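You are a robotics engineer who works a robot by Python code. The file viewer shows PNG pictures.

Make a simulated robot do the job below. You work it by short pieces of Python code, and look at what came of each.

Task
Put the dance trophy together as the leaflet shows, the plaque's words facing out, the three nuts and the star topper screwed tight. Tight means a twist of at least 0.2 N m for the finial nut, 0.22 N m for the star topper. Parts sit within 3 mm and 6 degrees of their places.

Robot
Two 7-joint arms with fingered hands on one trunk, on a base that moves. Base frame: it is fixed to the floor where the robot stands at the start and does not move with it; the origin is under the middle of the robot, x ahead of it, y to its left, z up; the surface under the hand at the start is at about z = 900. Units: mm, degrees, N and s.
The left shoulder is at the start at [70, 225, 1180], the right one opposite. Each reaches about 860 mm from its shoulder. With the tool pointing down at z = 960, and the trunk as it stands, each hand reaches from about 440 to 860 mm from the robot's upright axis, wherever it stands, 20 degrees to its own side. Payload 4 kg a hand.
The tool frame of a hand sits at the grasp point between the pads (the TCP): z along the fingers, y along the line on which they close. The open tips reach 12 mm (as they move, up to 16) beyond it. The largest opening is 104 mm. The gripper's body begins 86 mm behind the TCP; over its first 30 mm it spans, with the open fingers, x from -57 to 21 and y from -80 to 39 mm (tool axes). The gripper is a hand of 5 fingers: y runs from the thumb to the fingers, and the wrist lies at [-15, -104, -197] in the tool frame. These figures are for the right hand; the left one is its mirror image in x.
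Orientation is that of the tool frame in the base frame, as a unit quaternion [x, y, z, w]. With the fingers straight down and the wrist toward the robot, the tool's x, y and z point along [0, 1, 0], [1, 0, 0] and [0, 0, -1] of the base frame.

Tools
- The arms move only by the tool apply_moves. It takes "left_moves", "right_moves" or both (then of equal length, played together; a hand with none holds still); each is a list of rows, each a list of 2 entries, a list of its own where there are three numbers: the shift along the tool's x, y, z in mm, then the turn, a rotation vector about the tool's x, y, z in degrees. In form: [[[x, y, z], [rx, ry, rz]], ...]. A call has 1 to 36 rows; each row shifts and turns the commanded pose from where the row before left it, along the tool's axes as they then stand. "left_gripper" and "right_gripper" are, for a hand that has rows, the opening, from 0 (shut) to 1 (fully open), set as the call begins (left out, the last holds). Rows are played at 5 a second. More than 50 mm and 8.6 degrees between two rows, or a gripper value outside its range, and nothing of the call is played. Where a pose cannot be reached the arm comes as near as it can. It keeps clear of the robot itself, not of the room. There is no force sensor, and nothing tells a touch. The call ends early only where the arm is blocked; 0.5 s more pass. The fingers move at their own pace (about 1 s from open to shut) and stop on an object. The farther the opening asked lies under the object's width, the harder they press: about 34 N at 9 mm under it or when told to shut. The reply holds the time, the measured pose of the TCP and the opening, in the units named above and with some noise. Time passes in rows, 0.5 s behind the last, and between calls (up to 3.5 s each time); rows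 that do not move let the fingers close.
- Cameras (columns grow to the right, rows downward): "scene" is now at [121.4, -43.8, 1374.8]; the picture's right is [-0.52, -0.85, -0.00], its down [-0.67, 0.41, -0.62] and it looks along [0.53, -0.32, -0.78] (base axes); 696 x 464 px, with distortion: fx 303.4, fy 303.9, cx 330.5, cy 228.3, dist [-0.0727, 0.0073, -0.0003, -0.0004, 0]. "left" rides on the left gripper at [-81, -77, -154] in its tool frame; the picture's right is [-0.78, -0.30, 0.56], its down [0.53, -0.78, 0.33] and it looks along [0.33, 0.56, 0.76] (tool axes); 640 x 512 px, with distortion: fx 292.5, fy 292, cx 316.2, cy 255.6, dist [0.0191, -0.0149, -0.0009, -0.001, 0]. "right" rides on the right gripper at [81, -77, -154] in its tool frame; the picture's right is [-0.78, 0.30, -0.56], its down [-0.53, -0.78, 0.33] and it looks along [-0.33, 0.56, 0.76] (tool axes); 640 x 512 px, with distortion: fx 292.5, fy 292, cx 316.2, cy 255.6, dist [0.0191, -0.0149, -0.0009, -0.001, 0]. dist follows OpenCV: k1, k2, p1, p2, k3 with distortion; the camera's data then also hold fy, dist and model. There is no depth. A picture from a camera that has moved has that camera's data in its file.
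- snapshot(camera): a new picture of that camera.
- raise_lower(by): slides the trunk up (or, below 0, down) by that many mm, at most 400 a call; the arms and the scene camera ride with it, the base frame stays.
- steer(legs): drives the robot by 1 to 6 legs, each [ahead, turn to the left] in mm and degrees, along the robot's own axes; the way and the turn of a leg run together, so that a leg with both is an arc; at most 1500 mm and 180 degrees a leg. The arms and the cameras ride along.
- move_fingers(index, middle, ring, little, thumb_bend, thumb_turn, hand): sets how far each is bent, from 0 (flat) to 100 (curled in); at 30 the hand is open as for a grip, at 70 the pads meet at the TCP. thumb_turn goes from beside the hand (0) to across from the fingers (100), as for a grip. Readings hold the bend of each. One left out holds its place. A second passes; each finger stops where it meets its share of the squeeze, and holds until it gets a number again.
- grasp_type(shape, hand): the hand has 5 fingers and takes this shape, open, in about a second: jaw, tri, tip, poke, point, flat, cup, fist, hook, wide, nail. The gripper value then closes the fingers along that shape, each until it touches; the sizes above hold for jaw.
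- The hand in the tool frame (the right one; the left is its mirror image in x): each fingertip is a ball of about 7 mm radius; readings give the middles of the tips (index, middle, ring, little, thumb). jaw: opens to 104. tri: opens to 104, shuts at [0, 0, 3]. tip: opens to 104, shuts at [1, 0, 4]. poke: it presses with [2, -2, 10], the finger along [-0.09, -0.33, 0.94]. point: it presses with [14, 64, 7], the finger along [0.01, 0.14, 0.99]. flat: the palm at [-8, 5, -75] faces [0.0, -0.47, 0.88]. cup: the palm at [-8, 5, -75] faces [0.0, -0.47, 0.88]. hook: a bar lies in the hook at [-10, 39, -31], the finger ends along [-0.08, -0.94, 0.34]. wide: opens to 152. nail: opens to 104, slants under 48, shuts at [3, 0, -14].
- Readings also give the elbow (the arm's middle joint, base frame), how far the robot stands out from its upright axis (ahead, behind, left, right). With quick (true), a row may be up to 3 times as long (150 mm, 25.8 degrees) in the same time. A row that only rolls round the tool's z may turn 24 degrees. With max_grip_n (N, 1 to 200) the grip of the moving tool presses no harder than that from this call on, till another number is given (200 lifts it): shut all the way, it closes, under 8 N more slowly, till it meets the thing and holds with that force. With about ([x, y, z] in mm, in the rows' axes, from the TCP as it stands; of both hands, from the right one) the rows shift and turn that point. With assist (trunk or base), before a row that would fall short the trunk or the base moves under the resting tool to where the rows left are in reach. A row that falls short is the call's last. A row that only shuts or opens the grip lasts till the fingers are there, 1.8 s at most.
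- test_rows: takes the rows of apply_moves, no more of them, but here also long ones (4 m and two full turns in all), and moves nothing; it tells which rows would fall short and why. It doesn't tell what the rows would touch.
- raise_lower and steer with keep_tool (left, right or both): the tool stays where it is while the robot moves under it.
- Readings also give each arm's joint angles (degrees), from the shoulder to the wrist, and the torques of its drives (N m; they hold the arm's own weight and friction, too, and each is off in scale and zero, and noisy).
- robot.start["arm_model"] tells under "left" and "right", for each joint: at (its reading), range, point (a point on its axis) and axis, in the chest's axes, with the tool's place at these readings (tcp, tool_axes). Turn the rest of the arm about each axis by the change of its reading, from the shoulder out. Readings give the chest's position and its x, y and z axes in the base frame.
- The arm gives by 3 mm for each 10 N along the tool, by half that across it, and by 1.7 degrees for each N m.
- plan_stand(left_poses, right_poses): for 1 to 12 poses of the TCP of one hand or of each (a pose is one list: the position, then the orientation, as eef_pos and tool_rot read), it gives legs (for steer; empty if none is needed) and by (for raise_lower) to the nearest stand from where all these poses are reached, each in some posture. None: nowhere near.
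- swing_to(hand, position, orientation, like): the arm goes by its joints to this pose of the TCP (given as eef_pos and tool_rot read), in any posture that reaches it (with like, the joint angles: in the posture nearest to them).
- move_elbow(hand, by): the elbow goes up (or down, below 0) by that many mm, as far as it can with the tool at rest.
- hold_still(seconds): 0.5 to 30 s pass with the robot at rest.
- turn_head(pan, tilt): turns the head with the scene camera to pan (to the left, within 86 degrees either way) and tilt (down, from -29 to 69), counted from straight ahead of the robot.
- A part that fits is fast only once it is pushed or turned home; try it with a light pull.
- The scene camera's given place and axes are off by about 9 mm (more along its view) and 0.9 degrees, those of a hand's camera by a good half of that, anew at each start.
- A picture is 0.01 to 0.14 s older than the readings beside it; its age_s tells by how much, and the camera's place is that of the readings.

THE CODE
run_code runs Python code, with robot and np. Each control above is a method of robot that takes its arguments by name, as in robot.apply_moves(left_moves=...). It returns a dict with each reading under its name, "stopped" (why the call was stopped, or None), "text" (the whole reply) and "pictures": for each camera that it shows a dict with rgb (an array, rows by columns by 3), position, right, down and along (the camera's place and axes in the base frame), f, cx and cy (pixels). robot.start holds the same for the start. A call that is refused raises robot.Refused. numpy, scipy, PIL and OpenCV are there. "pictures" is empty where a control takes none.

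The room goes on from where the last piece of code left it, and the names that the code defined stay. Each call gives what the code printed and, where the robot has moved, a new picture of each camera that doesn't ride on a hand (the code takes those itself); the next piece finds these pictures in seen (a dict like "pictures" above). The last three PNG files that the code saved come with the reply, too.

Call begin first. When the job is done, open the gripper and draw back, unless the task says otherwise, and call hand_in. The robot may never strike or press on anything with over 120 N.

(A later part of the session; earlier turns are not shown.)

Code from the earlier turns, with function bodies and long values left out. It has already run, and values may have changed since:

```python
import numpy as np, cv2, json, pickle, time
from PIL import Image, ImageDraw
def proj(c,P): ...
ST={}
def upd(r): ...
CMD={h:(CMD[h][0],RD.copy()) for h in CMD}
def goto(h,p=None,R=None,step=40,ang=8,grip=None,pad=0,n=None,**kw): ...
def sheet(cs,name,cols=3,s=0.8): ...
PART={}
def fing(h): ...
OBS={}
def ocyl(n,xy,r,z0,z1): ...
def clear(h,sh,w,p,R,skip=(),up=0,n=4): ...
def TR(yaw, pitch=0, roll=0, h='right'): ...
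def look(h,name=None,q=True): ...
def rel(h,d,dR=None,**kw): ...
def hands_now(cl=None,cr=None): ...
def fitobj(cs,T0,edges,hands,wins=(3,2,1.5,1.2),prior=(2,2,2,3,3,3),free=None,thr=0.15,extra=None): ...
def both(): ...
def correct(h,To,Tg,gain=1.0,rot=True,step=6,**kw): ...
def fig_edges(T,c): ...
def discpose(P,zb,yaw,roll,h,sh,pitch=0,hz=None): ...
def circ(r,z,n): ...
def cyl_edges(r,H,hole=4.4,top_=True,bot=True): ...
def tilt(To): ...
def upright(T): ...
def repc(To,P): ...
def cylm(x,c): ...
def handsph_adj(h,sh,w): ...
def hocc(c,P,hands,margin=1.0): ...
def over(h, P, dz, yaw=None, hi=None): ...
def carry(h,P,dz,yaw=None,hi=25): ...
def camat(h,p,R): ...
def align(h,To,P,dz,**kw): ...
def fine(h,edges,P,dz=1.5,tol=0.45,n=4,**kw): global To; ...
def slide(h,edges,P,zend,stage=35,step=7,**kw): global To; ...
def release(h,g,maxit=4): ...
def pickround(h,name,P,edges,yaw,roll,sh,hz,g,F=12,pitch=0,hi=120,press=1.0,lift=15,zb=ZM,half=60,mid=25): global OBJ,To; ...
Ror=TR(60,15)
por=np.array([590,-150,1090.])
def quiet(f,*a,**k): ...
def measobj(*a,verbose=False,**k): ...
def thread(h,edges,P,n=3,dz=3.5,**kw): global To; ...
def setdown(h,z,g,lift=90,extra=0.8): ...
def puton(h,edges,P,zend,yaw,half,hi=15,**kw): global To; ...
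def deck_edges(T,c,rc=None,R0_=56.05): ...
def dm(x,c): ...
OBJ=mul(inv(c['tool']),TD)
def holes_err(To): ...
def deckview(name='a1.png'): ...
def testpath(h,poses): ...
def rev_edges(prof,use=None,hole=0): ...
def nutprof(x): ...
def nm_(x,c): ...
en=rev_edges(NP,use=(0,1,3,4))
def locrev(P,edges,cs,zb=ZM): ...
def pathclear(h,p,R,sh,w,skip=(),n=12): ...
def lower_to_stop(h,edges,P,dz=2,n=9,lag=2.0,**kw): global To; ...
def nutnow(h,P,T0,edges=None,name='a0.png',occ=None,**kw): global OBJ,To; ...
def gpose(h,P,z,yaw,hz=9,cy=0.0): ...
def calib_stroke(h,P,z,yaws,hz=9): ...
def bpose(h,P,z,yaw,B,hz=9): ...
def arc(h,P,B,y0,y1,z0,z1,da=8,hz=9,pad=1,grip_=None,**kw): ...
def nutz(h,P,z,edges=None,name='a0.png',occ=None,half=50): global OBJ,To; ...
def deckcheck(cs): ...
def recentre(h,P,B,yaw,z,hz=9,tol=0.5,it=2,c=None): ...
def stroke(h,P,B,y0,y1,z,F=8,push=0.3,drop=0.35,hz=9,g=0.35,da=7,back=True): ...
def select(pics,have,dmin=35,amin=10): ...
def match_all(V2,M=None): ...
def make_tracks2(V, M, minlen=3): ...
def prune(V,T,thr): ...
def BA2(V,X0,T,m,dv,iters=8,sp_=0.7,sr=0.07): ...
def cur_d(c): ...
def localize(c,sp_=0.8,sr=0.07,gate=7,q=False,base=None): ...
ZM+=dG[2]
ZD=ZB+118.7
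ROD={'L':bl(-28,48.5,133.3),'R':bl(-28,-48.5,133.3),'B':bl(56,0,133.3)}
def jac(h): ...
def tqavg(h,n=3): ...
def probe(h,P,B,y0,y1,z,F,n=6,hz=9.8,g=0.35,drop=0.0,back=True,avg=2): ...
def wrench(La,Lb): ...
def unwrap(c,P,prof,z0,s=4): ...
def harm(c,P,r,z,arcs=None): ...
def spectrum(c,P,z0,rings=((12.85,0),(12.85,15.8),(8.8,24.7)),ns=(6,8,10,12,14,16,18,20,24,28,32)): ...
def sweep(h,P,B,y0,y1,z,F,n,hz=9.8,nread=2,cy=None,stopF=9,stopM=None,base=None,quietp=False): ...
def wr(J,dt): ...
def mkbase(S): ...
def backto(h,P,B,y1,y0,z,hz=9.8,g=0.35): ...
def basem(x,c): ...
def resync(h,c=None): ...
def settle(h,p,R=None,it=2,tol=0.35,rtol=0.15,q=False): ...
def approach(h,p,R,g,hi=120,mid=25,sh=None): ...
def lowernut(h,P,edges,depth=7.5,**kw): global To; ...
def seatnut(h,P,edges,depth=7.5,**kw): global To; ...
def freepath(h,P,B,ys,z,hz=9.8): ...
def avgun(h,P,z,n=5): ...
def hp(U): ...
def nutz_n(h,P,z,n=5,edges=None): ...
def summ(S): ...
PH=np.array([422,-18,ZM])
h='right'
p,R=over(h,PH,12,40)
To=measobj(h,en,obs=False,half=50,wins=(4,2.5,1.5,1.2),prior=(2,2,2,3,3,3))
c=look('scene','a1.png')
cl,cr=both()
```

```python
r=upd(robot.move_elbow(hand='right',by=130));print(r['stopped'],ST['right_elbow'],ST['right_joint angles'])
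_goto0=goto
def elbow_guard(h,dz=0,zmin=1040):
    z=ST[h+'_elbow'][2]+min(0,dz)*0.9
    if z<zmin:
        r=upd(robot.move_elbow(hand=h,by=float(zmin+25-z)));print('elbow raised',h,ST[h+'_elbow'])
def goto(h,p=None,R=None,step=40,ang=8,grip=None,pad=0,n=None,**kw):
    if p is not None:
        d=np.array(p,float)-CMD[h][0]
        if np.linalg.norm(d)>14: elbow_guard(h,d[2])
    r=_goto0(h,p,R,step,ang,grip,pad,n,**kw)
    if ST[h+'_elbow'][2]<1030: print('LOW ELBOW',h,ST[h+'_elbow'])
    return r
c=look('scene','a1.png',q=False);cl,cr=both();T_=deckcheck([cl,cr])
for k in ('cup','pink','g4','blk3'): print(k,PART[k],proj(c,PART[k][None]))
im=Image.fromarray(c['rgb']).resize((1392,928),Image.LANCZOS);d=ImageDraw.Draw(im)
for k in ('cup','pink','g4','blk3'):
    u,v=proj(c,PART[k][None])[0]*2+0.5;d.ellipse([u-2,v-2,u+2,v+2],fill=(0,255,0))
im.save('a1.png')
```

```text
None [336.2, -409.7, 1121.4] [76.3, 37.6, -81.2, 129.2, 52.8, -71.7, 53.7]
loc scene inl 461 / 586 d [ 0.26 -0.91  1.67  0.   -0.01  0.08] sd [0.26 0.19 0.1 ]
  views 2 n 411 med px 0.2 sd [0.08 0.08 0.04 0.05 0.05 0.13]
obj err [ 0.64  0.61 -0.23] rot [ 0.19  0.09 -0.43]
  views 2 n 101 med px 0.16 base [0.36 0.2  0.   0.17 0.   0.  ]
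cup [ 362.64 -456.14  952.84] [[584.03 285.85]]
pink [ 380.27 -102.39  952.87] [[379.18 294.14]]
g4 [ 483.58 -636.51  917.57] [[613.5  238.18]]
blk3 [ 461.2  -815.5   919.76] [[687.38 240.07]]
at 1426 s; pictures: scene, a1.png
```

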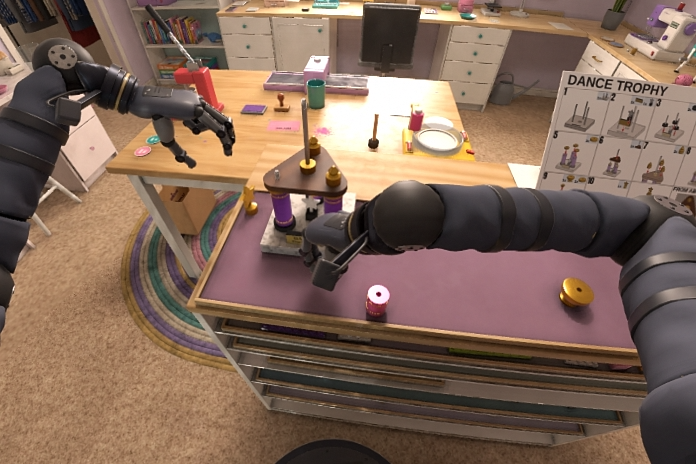

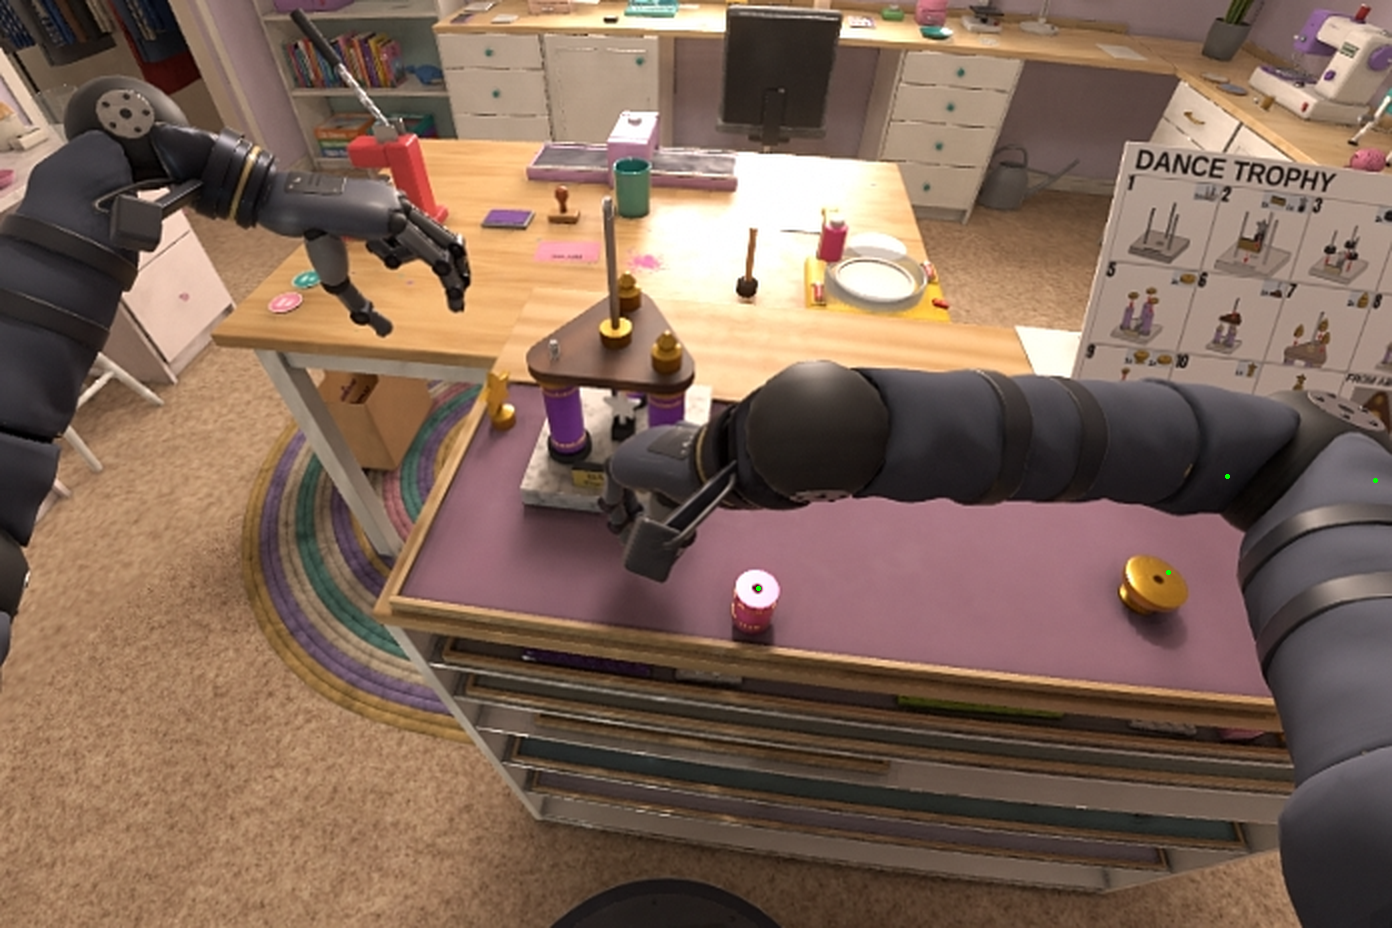

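```python
resync(h)
p,R=over(h,PH,8,40);goto(h,p,R,step=8,pad=2)
To=measobj(h,en,obs=False,half=50,wins=(4,2.5,1.5,1.2),prior=(2,2,2,3,3,3));repc(To,PH);print(OBJ[0],ST['right_elbow'])
if np.abs(tilt(To)).max()>1.2:
    correct(h,To,(PH+[0,0,4],upright(To)));To=measobj(h,en,obs=False,half=50,wins=(4,2.5,1.5,1.2),prior=(2,2,2,3,3,3));repc(To,PH)
if To[0][2]-ZM<12:
    rel(h,[0,0,-(To[0][2]-ZM)-0.5],step=1.5,pad=2);To=measobj(h,en,obs=False,half=50,wins=(4,2.5,1.5,1.2),prior=(2,2,2,3,3,3));repc(To,PH)
    if To[0][2]-ZM>1.2: rel(h,[0,0,-(To[0][2]-ZM)],step=1.5,pad=2)
    release(h,0.38);rel(h,[0,0,45],step=8,pad=1)
    cl,cr=both();Pq=locrev(To[0],en,[cl,cr]);print(Pq)
```

```text
resync right (array([ 0.03, -0.26, -0.21]), array([ 0.09, -0.06,  0.05]))
  off [-1.78  0.66  9.42] tilt [ 1.7  -0.07]
[ 2.12  0.84 11.17] [336.4, -409.4, 1109.0]
  off [-0.44 -1.03  4.59] tilt [0.41 0.64]
  off [ 0.63 -1.21  1.37] tilt [-1.   -0.12]
tri w 39.4 [55.0, 55.0, 96.0, 97.0, 55.0, 100.0] [[7.8, 27.8, 4.0], [-8.1, 27.0, 4.0], [-25.4, -6.0, -56.5], [-37.4, -7.5, -62.7], [-0.1, -26.5, 2.8]]
  views 2 n 211 med px 0.21 [423.82 -17.7 ]
[423.82 -17.7  924.3 ]
at 1436 s; pictures: scene, a0.png
```

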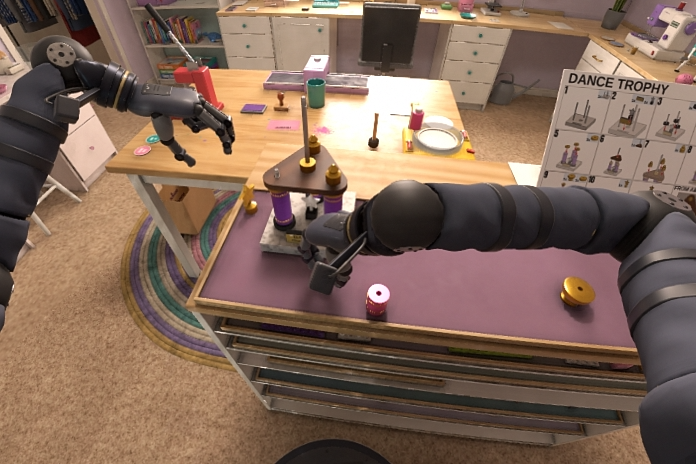

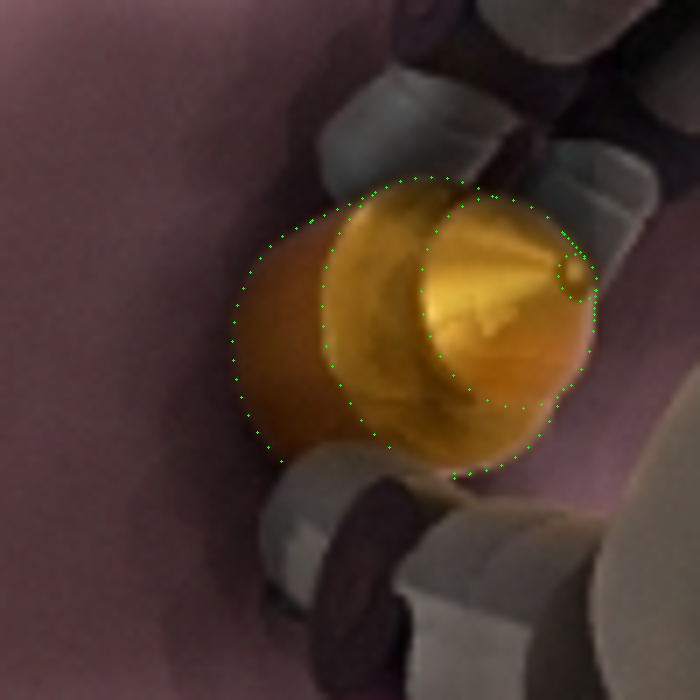

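```python
PART['nut3']=Pq;ocyl('nut3',Pq,13,ZM,ZM+34.1)
h='right';resync(h,cr)
w1_=np.array([440,-110,1040.]);print(pathclear(h,CMD[h][0]+[-10,-10,40],CMD[h][1],'tri',46))
rel(h,[-10,-10,40],step=15)
w1_=np.array([470,-190,1070.]);print(pathclear(h,w1_,TR(50,5),'tri',46));goto(h,w1_,TR(50,5),step=25)
print(pathclear(h,por,Ror,'tri',46),por);goto(h,por,Ror,step=25,pad=1);print(ST['right_elbow'])
h='left';resync(h)
w2_=np.array([470,160,1110.]);R2_=TR(-55,0,0,h);print(pathclear(h,w2_,R2_,'tri',58));
print(clear(h,'tri',46,*gpose(h,Pq,ZM,-45,10),skip=('mat','nut3'),up=120))
testpath(h,[(w2_,R2_),((424,-18,1060),TR(-45,0,0,h)),gpose(h,Pq,ZM,-45,10)]);print(ST['left_elbow'])
```

```text
resync right (array([ 0.08, -0.35,  0.12]), array([0.08, 0.06, 0.13]))
(15.2, 'nut3', 'index', 0)
(28.5, 'deck', 'mid', 0)
(50.2, 'deck', 'index', 0) [ 590. -150. 1090.]
[291.5, -465.0, 1154.1]
resync left (array([0.36, 2.79, 0.51]), array([-0.04,  0.03,  0.09]))
(55.9, 'deck', 'index', 0)
[(11.6, 'base', 'mid', 0), (13.3, 'deck', 'palm', 40), (19.3, 'rimN', 'thumb', 0), (26.9, 'plq', 'little', 0)]
6 ['every row is in reach']
[325.5, 411.0, 1101.0]
at 1440 s; pictures: scene
```

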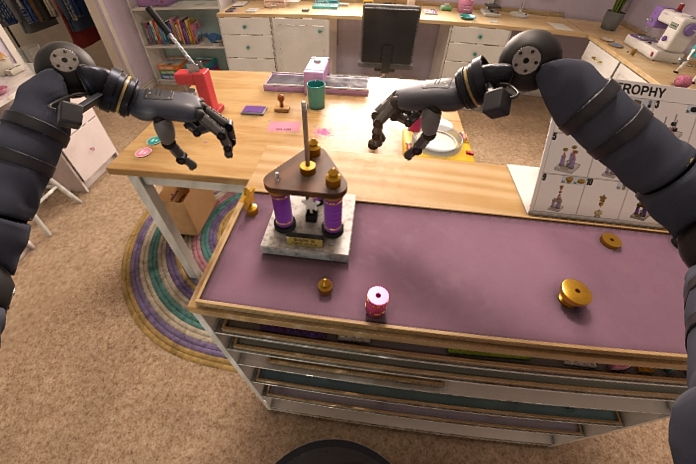

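```python
h='left'
goto(h,w2_,R2_,step=25,grip=0.38)
print(pathclear(h,np.array([423,-18,1110.]),TR(-40,0,0,h),'tri',46))
pickround('left','nut3',Pq,en,-40,0,'tri',10,0.38,F=7,half=50,hi=130);print(ST['left_elbow'])
```

```text
(55.9, 'deck', 'mid', 0)
clear [(12.1, 'base', 'mid', 0), (14.3, 'deck', 'palm', 30), (20.6, 'rimN', 'thumb', 0)]
resync left (array([0.64, 1.4 , 0.06]), array([ 0.02, -0.6 ,  0.04]))
elbow raised left [372.4, 355.0, 1206.9]
  settle [ 1.35 -0.51 -0.77] [-0.12 -0.68 -0.02]
  settle [-0.11 -0.25 -1.2 ] [-0.05  0.15 -0.01]
  last [-0.38 -0.41 -3.61]
  at [-1.06 -0.27 -0.14]
  at [-0.3  -0.02 -0.81]
tri w 14.4 [65.0, 63.0, 99.0, 100.0, 63.0, 100.0] [[-9.6, 12.1, 4.3], [7.7, 16.3, 3.6], [24.9, -6.7, -61.0], [36.0, -8.6, -67.2], [0.7, -18.5, 3.1]]
tri w 14.5 [65.0, 63.0, 100.0, 100.0, 63.0, 100.0] [[-9.6, 12.1, 4.3], [7.7, 16.3, 3.6], [24.8, -5.3, -65.0], [36.1, -6.1, -69.0], [0.7, -18.5, 3.1]]
  off [ 1.01  1.93 16.13] tilt [-0.2   0.06]
[ 1.97 -0.93 12.52]
[355.9, 369.6, 1103.6]
at 1453 s; pictures: scene, a0.png
```

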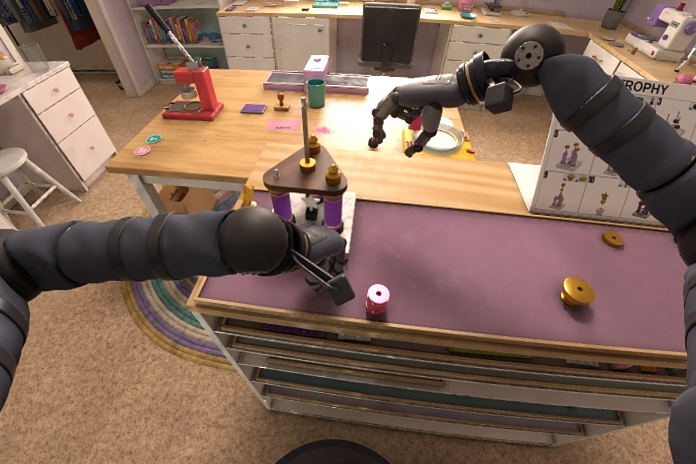

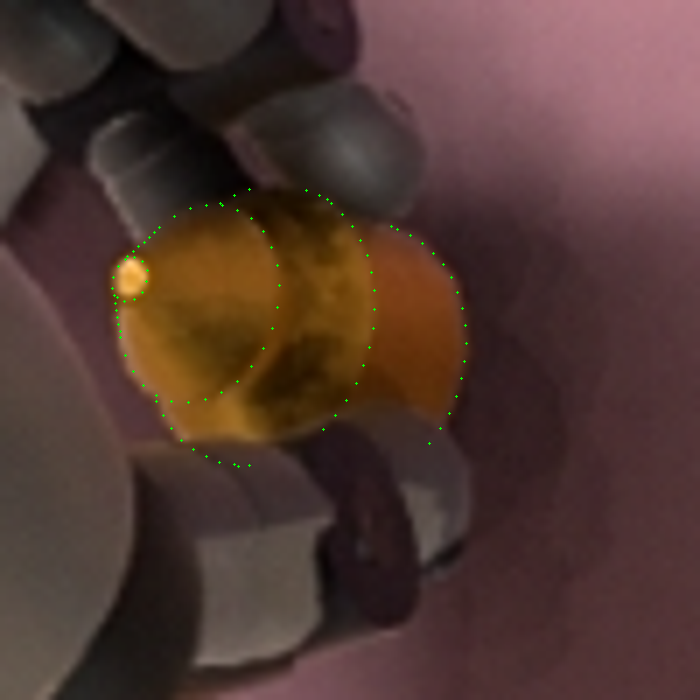

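```python
h='left';P=ROD['L'].copy()
rel(h,[-8,0,70],step=15);rel(h,[0,10,105],step=25)
p,R=over(h,P,38,20);print(CMD[h][0],p,pathclear(h,p,R,'tri',24));
for y in (65,45,20,0,-22): print(y,clear(h,'tri',44,*gpose(h,P,ZD+2,y,9.8),skip=('deck','rodL','gL','cL'),n=2,up=50))
wp=np.array([500,60,p[2]]);print(pathclear(h,wp,TR(10,0,0,h),'tri',24));testpath(h,[(wp,TR(10,0,0,h)),(p,R),gpose(h,P,ZD+2,65,9.8),gpose(h,P,ZD+2,-22,9.8)])
```

```text
[ 417.79   -8.7  1110.49] [ 563.48   51.66 1117.44] (19.4, 'rodC', 'index', 0)
65 [(11.9, 'rodC', 'palm', 0), (16.7, 'boss', 'thumb', 0)]
45 [(22.8, 'rodC', 'palm', 0), (27.8, 'boss', 'thumb', 0)]
20 [(28.4, 'rodC', 'palm', 10), (35.4, 'boss', 'index', 0)]
0 [(24.6, 'boss', 'index', 0), (25.2, 'rodC', 'palm', 0)]
-22 [(10.9, 'boss', 'index', 0), (17.5, 'rodC', 'index', 0)]
(51.9, 'rodL', 'index', 0)
15 ['every row is in reach']
at 1455 s; pictures: scene
```

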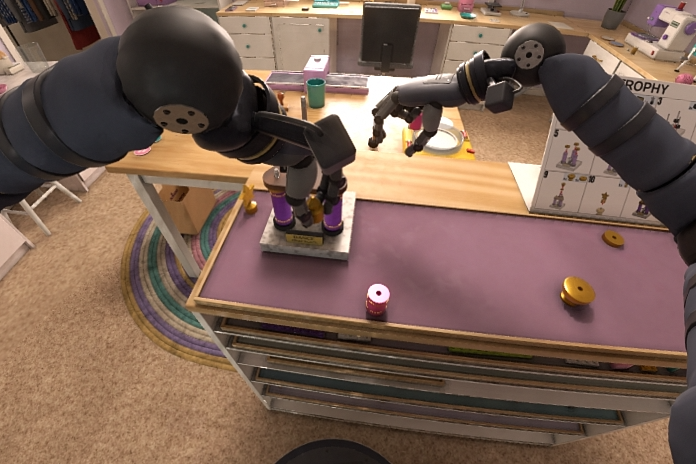

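```python
goto(h,wp,TR(10,0,0,h),step=25);cs0=list(both())
goto(h,p,R,step=15,pad=2);cl,cr=both()
erod=cyl_edges(4,13.4,hole=0,top_=False,bot=False)
erod=rev_edges([(4,0),(4,13.4),(2.9,14.6)],use=(1,2))
T0=(np.r_[P[:2],ZD],np.eye(3))
hn=hands_now(cl,cr)
cs=[cl,cr]
Tr,x=fitobj(cs,T0,erod,hn,wins=(3,2,1.5,1.2),free=[0,1,2],prior=(1.5,1.5,0.5,1,1,1));print(x)
def showfit(cs,pts,P,half=25,name='a1.png',s=600):
    ims=[]
    for c,Q in zip(cs,pts):
        u,v=proj(c,np.array(P,float)[None])[0];x0,y0_=int(u-half),int(v-half);k=s/(2*half)
        im=Image.fromarray(c['rgb']).crop((x0,y0_,x0+2*half,y0_+2*half)).resize((s,s),Image.BICUBIC);d=ImageDraw.Draw(im)
        if len(Q):
            for a,b in proj(c,Q): a=(a-x0+.5)*k;b=(b-y0_+.5)*k;d.ellipse([a-1.2,b-1.2,a+1.2,b+1.2],fill=(0,255,0))
        ims.append(im)
    sheet(ims,name,min(3,len(ims)),1)
showfit(cs,fitobj.pts,P-[0,0,5])
T_=deckcheck([cl,cr])
OC=('rodR','rodB','rodC','boss','nR','nB')
To=measobj(h,en,half=50,occ=OC,wins=(5,3,2,1.5,1.2),more=[P+circ(3,0,12)[0]]);repc(To,P);print(OBJ[0])
```

```text
views 2 n 62 med px 0.26 sd [0.15 0.3  0.3 ]
[-0.38 -0.1   0.38  0.    0.    0.  ]
  views 2 n 394 med px 0.21 sd [0.07 0.06 0.1  0.06 0.06 0.09]
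obj err [ 0.3   0.8  -0.27] rot [ 0.12  0.2  -0.17]
  views 2 n 98 med px 0.19 base [-0.13  0.26  0.    0.11  0.    0.  ]
  off [-1.19 -0.86 36.75] tilt [ 0.73 -1.13]
[ 2.85 -0.99 12.64]
at 1459 s; pictures: scene, a1.png, a0.png
```

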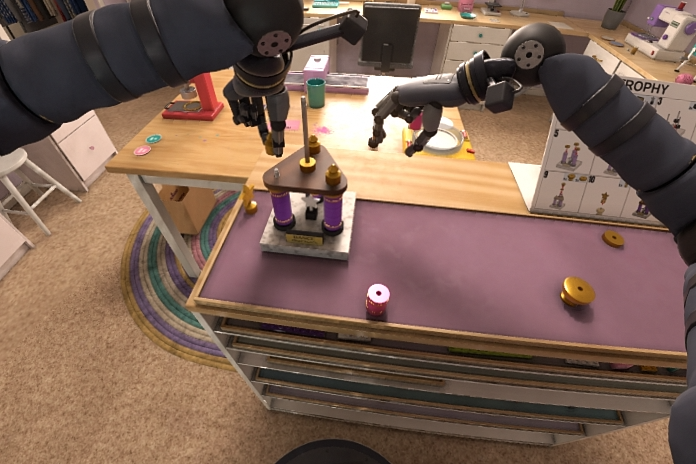

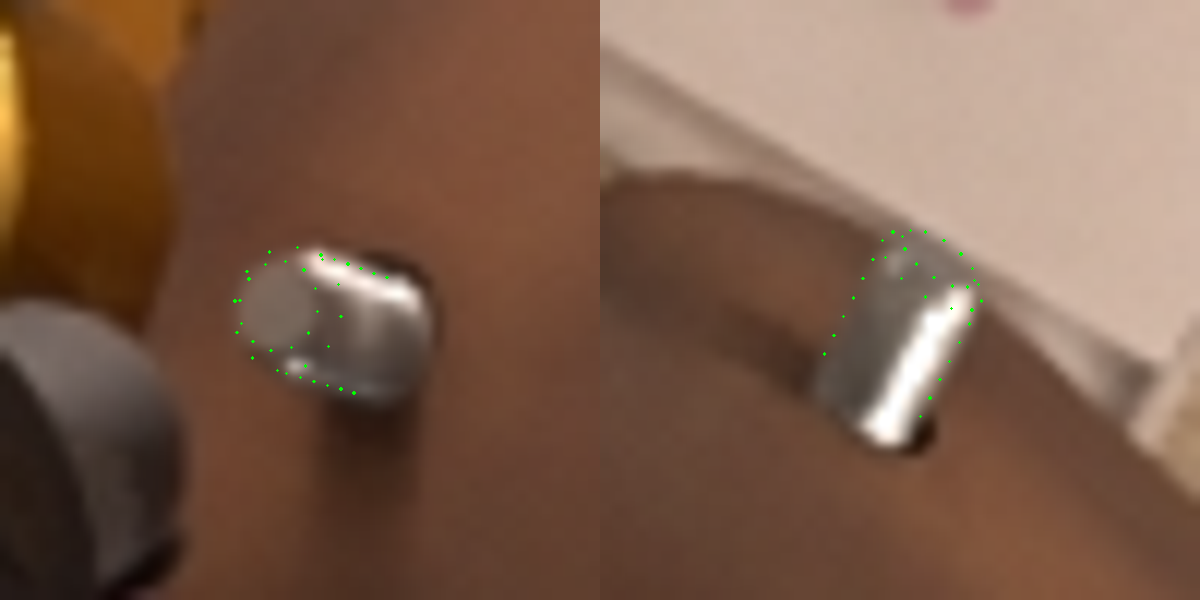

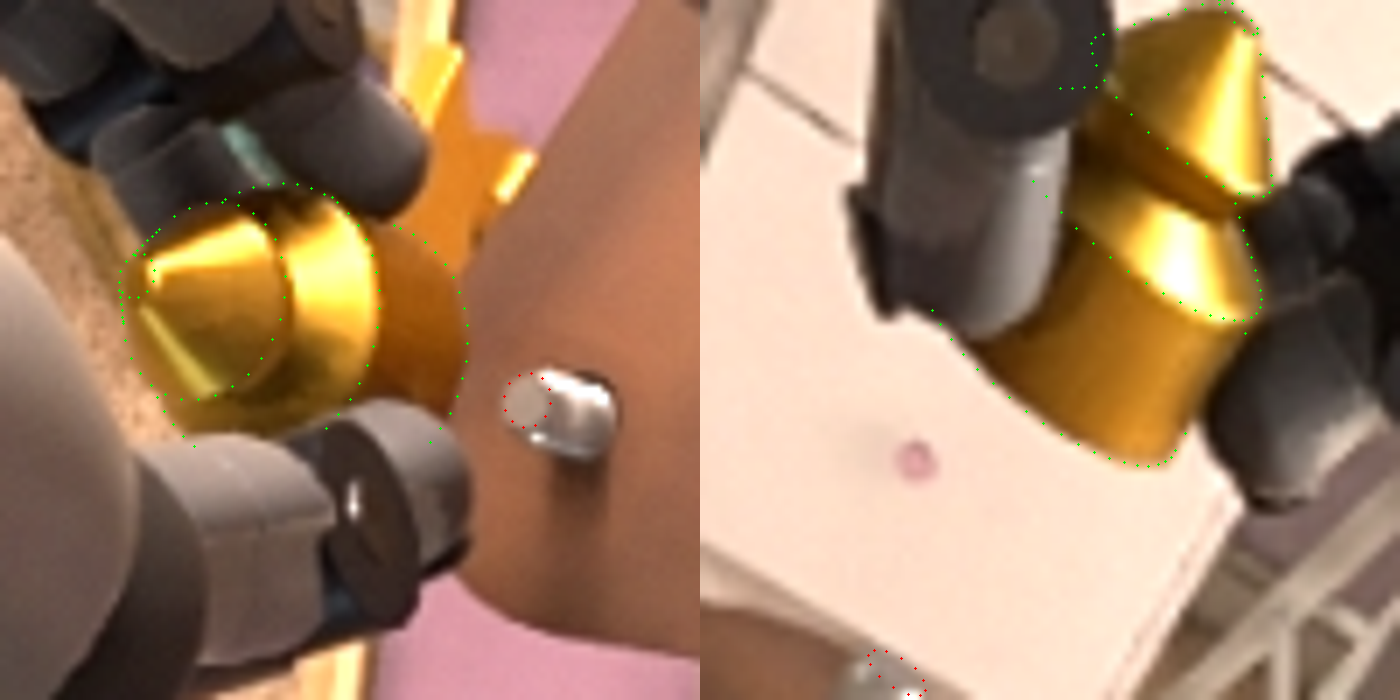

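```python
P=ROD['L']+[-0.25,0,0]
correct(h,To,(P+[0,0,10],upright(To)),step=8)
To=measobj(h,en,half=50,occ=OC,wins=(4,2.5,1.5,1.2),more=[P+circ(3,0,12)[0]]);repc(To,P)
ok=seatnut(h,P,en,half=50,occ=OC);print(ok);fing(h)
```

```text
off [-0.87 -0.13  9.73] tilt [0.08 0.76]
  off [-0.32  0.32  4.45] tilt [-0.07 -0.2 ]
  off [-0.29 -0.13  1.55] tilt [0.47 0.51]
     [ 0.18  0.21 -0.23] 15.1
  off [-0.75 -0.2  -1.09] tilt [1.63 0.28]
     [-0.24 -0.18 -0.07] 15.0
  off [ 0.11  0.08 -4.59] tilt [ 1.36 -0.3 ]
     [-0.05 -0.34 -0.38] 15.0
  off [-0.16  0.89 -6.9 ] tilt [1.13 0.04]
     [-0.29  0.41  0.5 ] 15.1
  off [ 0.5   1.55 -9.9 ] tilt [1.06 0.46]
     [-0.01  0.85  0.25] 14.7
True
tri w 14.7 [67.0, 65.0, 100.0, 100.0, 63.0, 100.0] [[-8.4, 10.6, 4.0], [8.8, 13.9, 4.4], [24.8, -5.3, -65.0], [36.1, -6.1, -69.0], [0.3, -17.3, 3.1]]
at 1465 s; pictures: scene, a0.png
```

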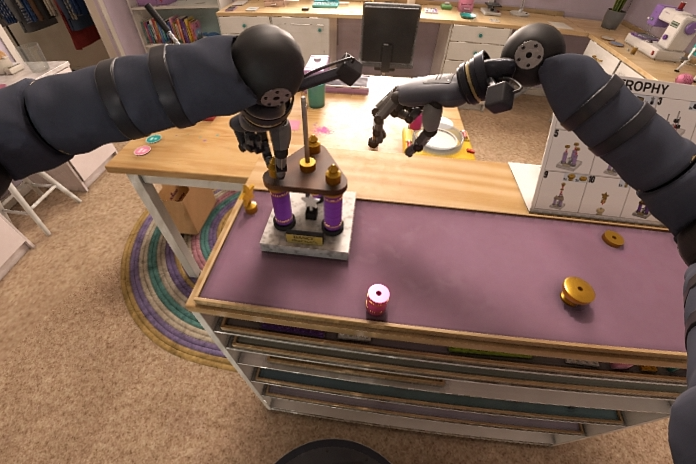

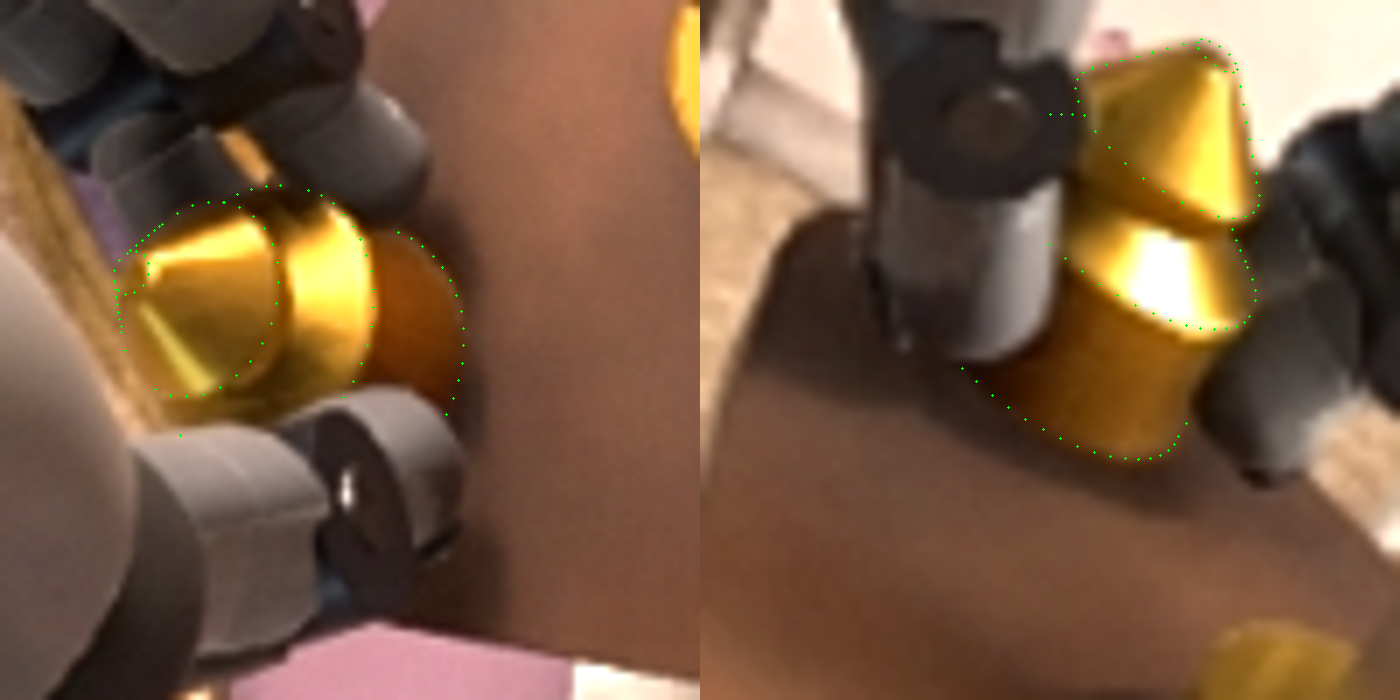

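```python
release(h,0.35);resync(h)
z_=nutz(h,P,ZD+4.8);print(z_-ZD,To[0]-P,tilt(To),ST['left_elbow'])
zn=ZD+4.8;y0,y1=60,-20
BS={y0:(np.zeros(3),np.eye(3)),y1:(np.zeros(3),np.eye(3))}
e=recentre(h,P,BS,20,zn+0.8,9.8);print(e)
E_=freepath(h,P,BS,[20,60,33,7,-20,60,33,7,-20],zn+0.8)
```

```text
tri w 35.7 [56.0, 56.0, 95.0, 96.0, 57.0, 100.0] [[-8.2, 24.4, 3.6], [9.1, 24.8, 3.9], [24.9, -6.9, -54.8], [35.9, -8.1, -62.0], [1.4, -26.9, 2.5]]
resync left (array([-1.86, -0.66, -0.34]), array([-0.29,  0.46,  0.21]))
4.926256716966691 [ 0.2   0.57 -9.67] [-0.47  0.3 ] [376.7, 329.9, 1237.9]
[-0.15  0.4   0.3 ]
60 [-0.33 -1.79  1.36] [-0.37 -0.04  0.11] [378.0, 258.2, 1297.3] [111.5, 8.9, -102.9, 83.6, 83.9, -107.3, 128.2] [0.4, -0.6, 1180.2]
33 [ 0.14 -0.99  0.66] [ 0.02 -0.05  0.02] [367.2, 303.9, 1301.1] [112.6, 16.8, -102.4, 95.6, 76.0, -94.9, 108.7] [0.5, -0.7, 1181.0]
7 [-0.25 -0.11 -0.02] [-0.06 -0.43  0.01] [355.5, 351.8, 1293.7] [112.1, 25.5, -101.3, 103.2, 71.5, -80.3, 87.0] [0.9, 0.3, 1180.9]
-20 [ 0.51 -0.14  0.92] [-0.04 -0.24  0.11] [341.3, 387.0, 1267.9] [108.5, 33.0, -97.6, 104.1, 75.2, -66.0, 56.9] [0.8, 0.4, 1180.9]
60 [-0.97 -1.    0.42] [-0.36 -0.23  0.01] [373.2, 254.8, 1305.7] [112.8, 8.8, -104.6, 84.0, 85.2, -105.8, 128.4] [-0.1, 0.8, 1179.7]
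33 [-0.82 -0.85  0.4 ] [-0.05  0.    0.12] [367.1, 301.2, 1309.4] [114.2, 16.6, -104.1, 95.7, 77.5, -93.4, 109.1] [0.4, -0.9, 1180.1]
7 [ 0.18 -0.39  0.04] [-0.4  -0.17  0.21] [353.4, 350.2, 1298.2] [113.4, 25.3, -102.7, 103.1, 72.8, -79.1, 87.4] [0.4, -0.4, 1179.8]
-20 [ 0.38 -0.18 -0.16] [ 0.01 -0.    0.02] [341.4, 387.0, 1278.0] [110.5, 32.6, -100.1, 103.9, 76.6, -64.4, 57.0] [0.3, -0.8, 1180.6]
at 1481 s; pictures: scene, a0.png
```

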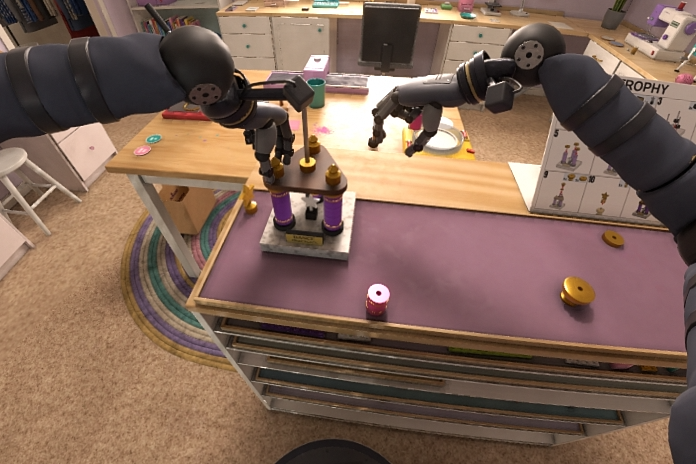

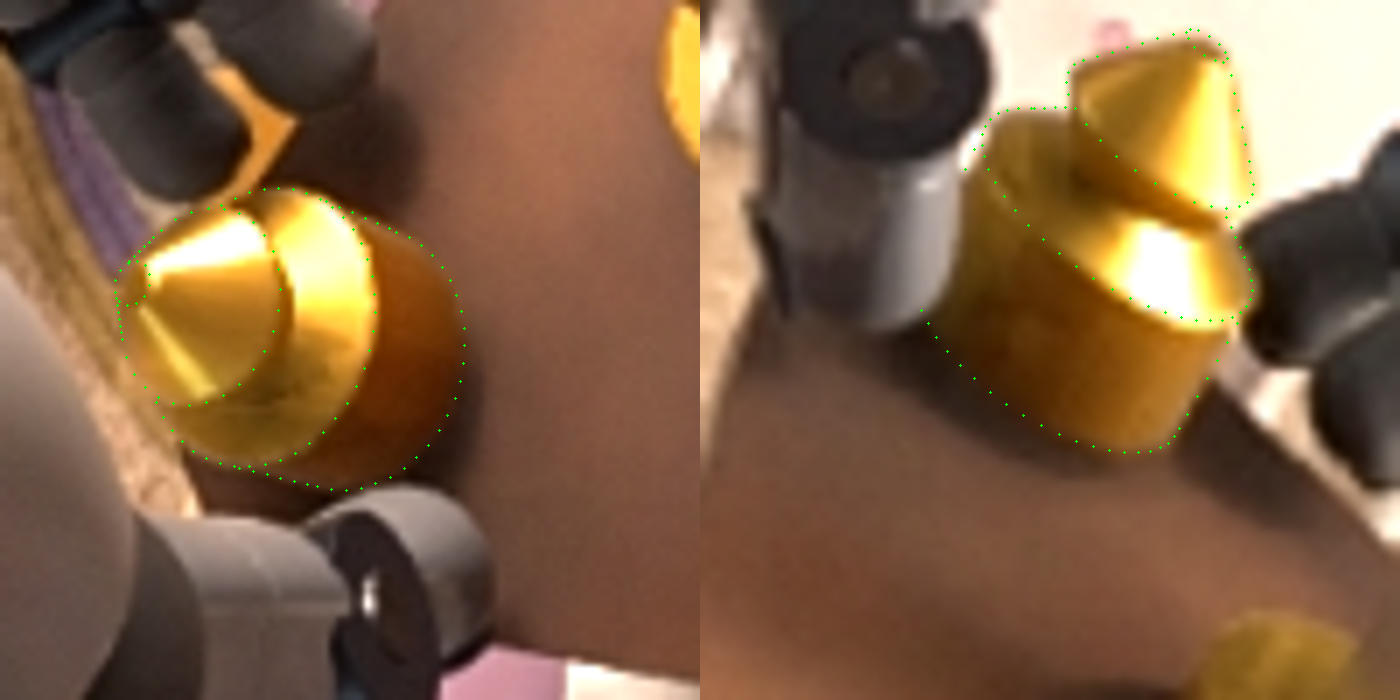

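```python
b0,r0_=BS[60];Em=(np.array(E_[:4])+np.array(E_[4:]))/2
BS={k:(b0-e*0.8,r0_) for k,e in zip((60,33,7,-20),Em)}
P=P+[0.2,0.4,0];y0,y1=58,-20
arc(h,P,BS,-20,y0,zn+0.8,zn+0.8,hz=9.8,pad=2)
nst=0
for i in range(6):
    if ST['left_elbow'][2]>1315:
        r=upd(robot.move_elbow(hand='left',by=-30));print('elbow',ST['left_elbow'],ST['left_joint angles'])
    stroke(h,P,BS,y0,y1,zn,F=8,hz=9.6,drop=0.27);zn-=0.27;nst+=1
z_=nutz(h,P,zn);print(nst,z_-ZD,zn-ZD,To[0]-P,tilt(To),ST['left_elbow'],ST['left_joint angles'])
```

```text
start [-0.65 -0.58  0.45] end [ 0.32 -0.35 -0.56] w 19.1 18.4 tips dx [0.  2.1 0. ] lag -0.2 tq [-0.73, 0.07, -0.05]
  start [0.33 0.94 1.38] end [ 0.92 -0.19 -0.27] w 16.5 15.2 tips dx [ 0.  -0.7  0.6] lag 0.7 tq [0.35, 0.18, -0.05]
  start [0.1  0.13 0.17] end [ 0.19 -0.66 -0.59] w 18.7 18.7 tips dx [ 0.   0.  -1.1] lag -0.33 tq [-0.17, 0.05, -0.09]
  start [-0.03 -0.11 -0.09] end [ 1.56  1.3  -0.65] w 17.3 18.0 tips dx [-0.2  0.6  0.8] lag -0.4 tq [-0.44, 0.36, 0.07]
  start [0.45 0.49 0.36] end [ 0.48  0.12 -0.77] w 15.4 15.6 tips dx [ 0.   0.  -0.2] lag 0.43 tq [-0.63, 0.42, -0.04]
  start [-0.13  0.26  0.2 ] end [-0.41 -0.2  -0.17] w 18.1 18.5 tips dx [0. 0. 0.] lag 0.73 tq [-1.23, 0.07, -0.21]
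6 3.95473228874107 3.1800000000000637 [ -0.26  -0.18 -10.65] [-0.17 -1.18] [373.3, 255.8, 1299.5] [112.9, 9.2, -105.1, 84.4, 84.7, -104.8, 126.5]
at 1547 s; pictures: scene, a0.png
```

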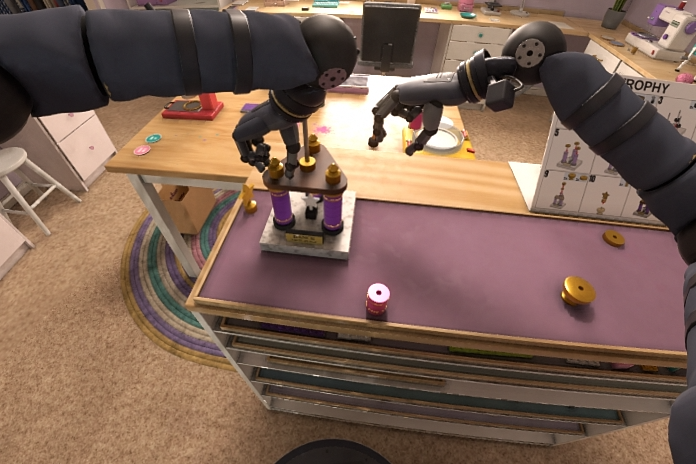

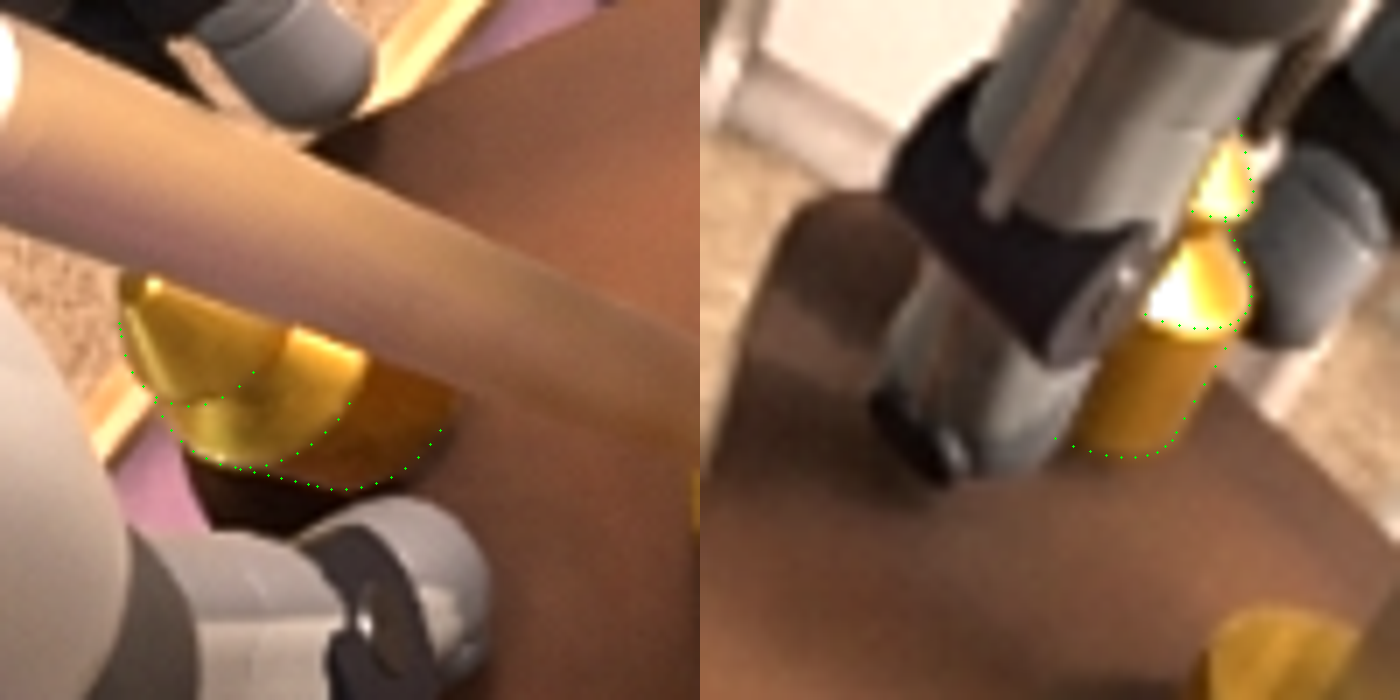

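```python
def strokes(h,P,B,y0,y1,n,hz=9.6,F=8,dz=0.27,zmin=None,ym=None,edges=None):
    global zn,nst
    for i in range(n):
        last=i==n-1
        stroke(h,P,B,y0,y1,zn,F=F,hz=hz,drop=dz,back=not last);zn=max(zn-dz,zmin or ZD+0.3);nst+=1
    quiet(release,h,0.35)
    if ym is not None: arc(h,P,B,y1,ym,zn+.8,zn+.8,hz=hz,pad=2)
    z=nutz_n(h,P,zn,3,edges);print(nst,'expected',zn-ZD,To[0]-P,tilt(To),ST[h+'_elbow'])
    arc(h,P,B,y1 if ym is None else ym,y0,zn+.8,zn+.8,hz=hz,pad=2);return z
zn=ZD+3.5
z_=strokes(h,P,BS,y0,y1,6,ym=15)
```

```text
start [-0.28  0.05  0.01] end [-0.23  0.15  0.39] w 17.8 17.6 tips dx [0. 0. 0.] lag 0.51 tq [-0.67, 0.5, -0.08]
  start [ 0.04  0.34 -1.  ] end [-0.06  0.04 -1.8 ] w 16.6 16.2 tips dx [ 0.2  0.3 -0.2] lag 0.57 tq [-1.08, 0.61, -0.09]
  start [-0.32 -0.49 -0.61] end [ 0.34 -0.81 -0.58] w 17.3 16.5 tips dx [0.  1.6 0. ] lag -0.26 tq [-1.23, 0.15, -0.03]
  start [ 0.1  -0.24 -0.93] end [-0.15  0.36 -1.31] w 17.6 15.9 tips dx [-0.2  0.   0. ] lag 0.63 tq [-0.85, 0.8, 0.09]
  start [ 0.07  0.34 -0.34] end [ 0.47 -0.29 -0.53] w 19.6 17.6 tips dx [ 0.  -0.9 -0.6] lag -0.03 tq [-0.61, 0.38, 0.04]
  start [-0.22 -0.37 -0.4 ] end [ 0.66 -0.66 -1.18] w 16.8 15.2 tips dx [ 0.   0.  -0.9] lag 0.06 tq [-1.21, 0.15, -0.01]
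z 1.46 +- 0.05
12 expected 1.8800000000001091 [  0.08   0.49 -13.23] [-0.23  0.08] [357.8, 332.2, 1301.6]
at 1612 s; pictures: scene, a0.png
```

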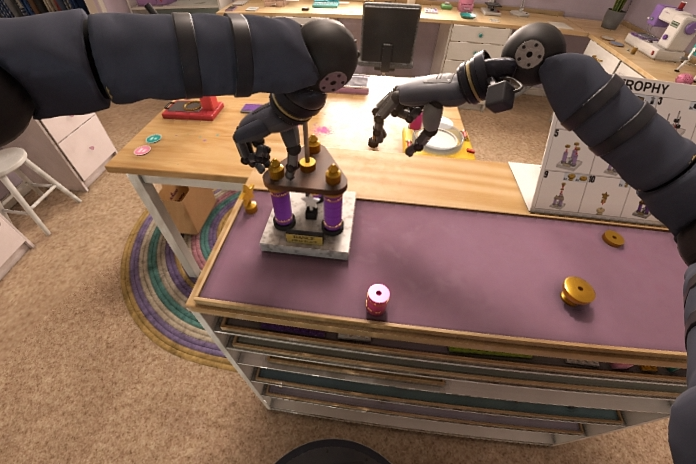

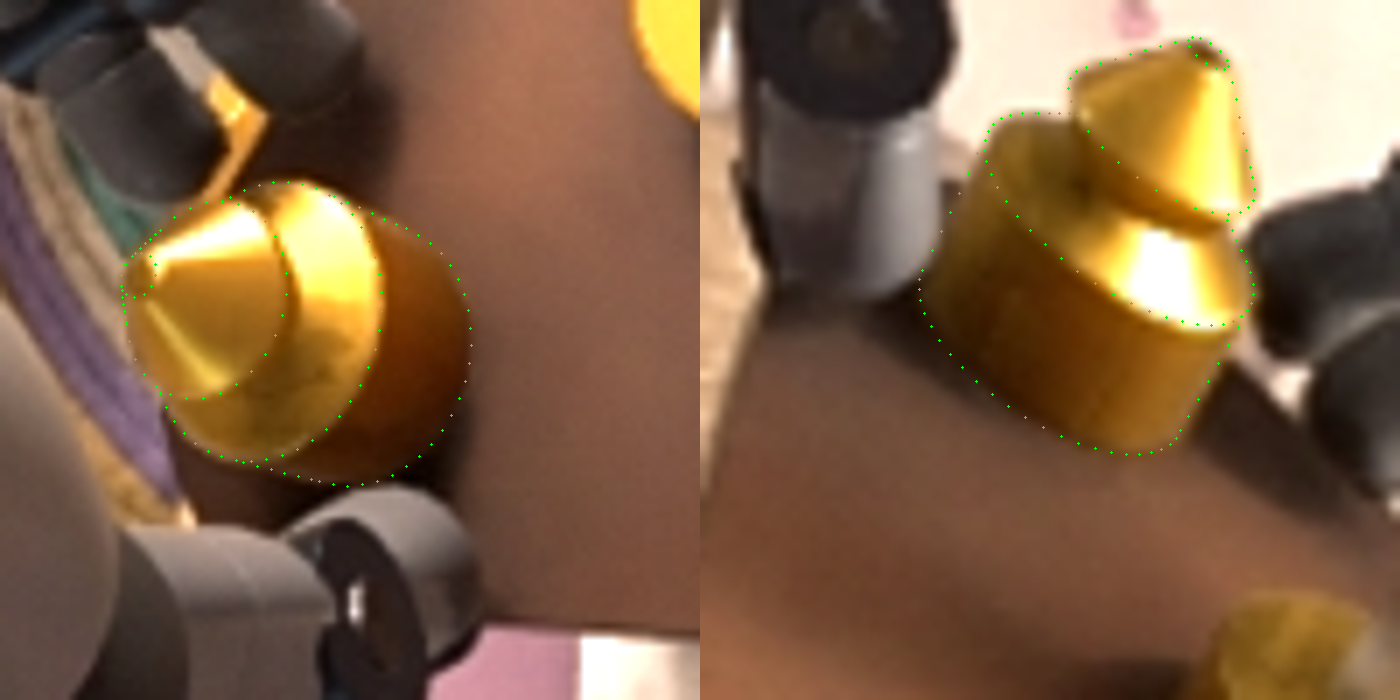

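```python
zn=ZD+1.5
z_=strokes(h,P,BS,y0,y1,5,ym=15,hz=10.2)
```

```text
start [-0.13 -0.54  0.58] end [ 0.43 -0.21 -0.59] w 16.7 15.2 tips dx [-1.2 -1.3  1.5] lag -0.05 tq [-0.43, 0.2, -0.08]
  start [ 0.38  0.5  -0.85] end [ 0.2   0.12 -1.34] w 20.0 19.1 tips dx [-0.5 -0.9  0. ] lag 0.15 tq [-0.79, 0.32, 0.0]
  start [0.15 0.15 0.38] end [-0.05 -0.28 -0.36] w 17.1 17.4 tips dx [-2.2  0.9  0.8] lag 0.51 tq [-0.81, -0.02, -0.06]
  start [0.1  0.02 0.41] end [ 0.37  0.4  -1.06] w 17.2 17.6 tips dx [0. 0. 0.] lag -0.11 tq [-1.02, 0.52, 0.01]
  start [ 0.39 -0.04  0.22] end [ 0.54 -0.78 -0.3 ] w 19.4 18.1 tips dx [-0.6  0.   0.9] lag -0.13 tq [-0.26, 0.61, 0.15]
z 0.11 +- 0.15
17 expected 0.2999999999999545 [  0.04   0.38 -14.41] [-0.32  0.41] [356.1, 333.8, 1303.1]
at 1666 s; pictures: scene, a0.png
```

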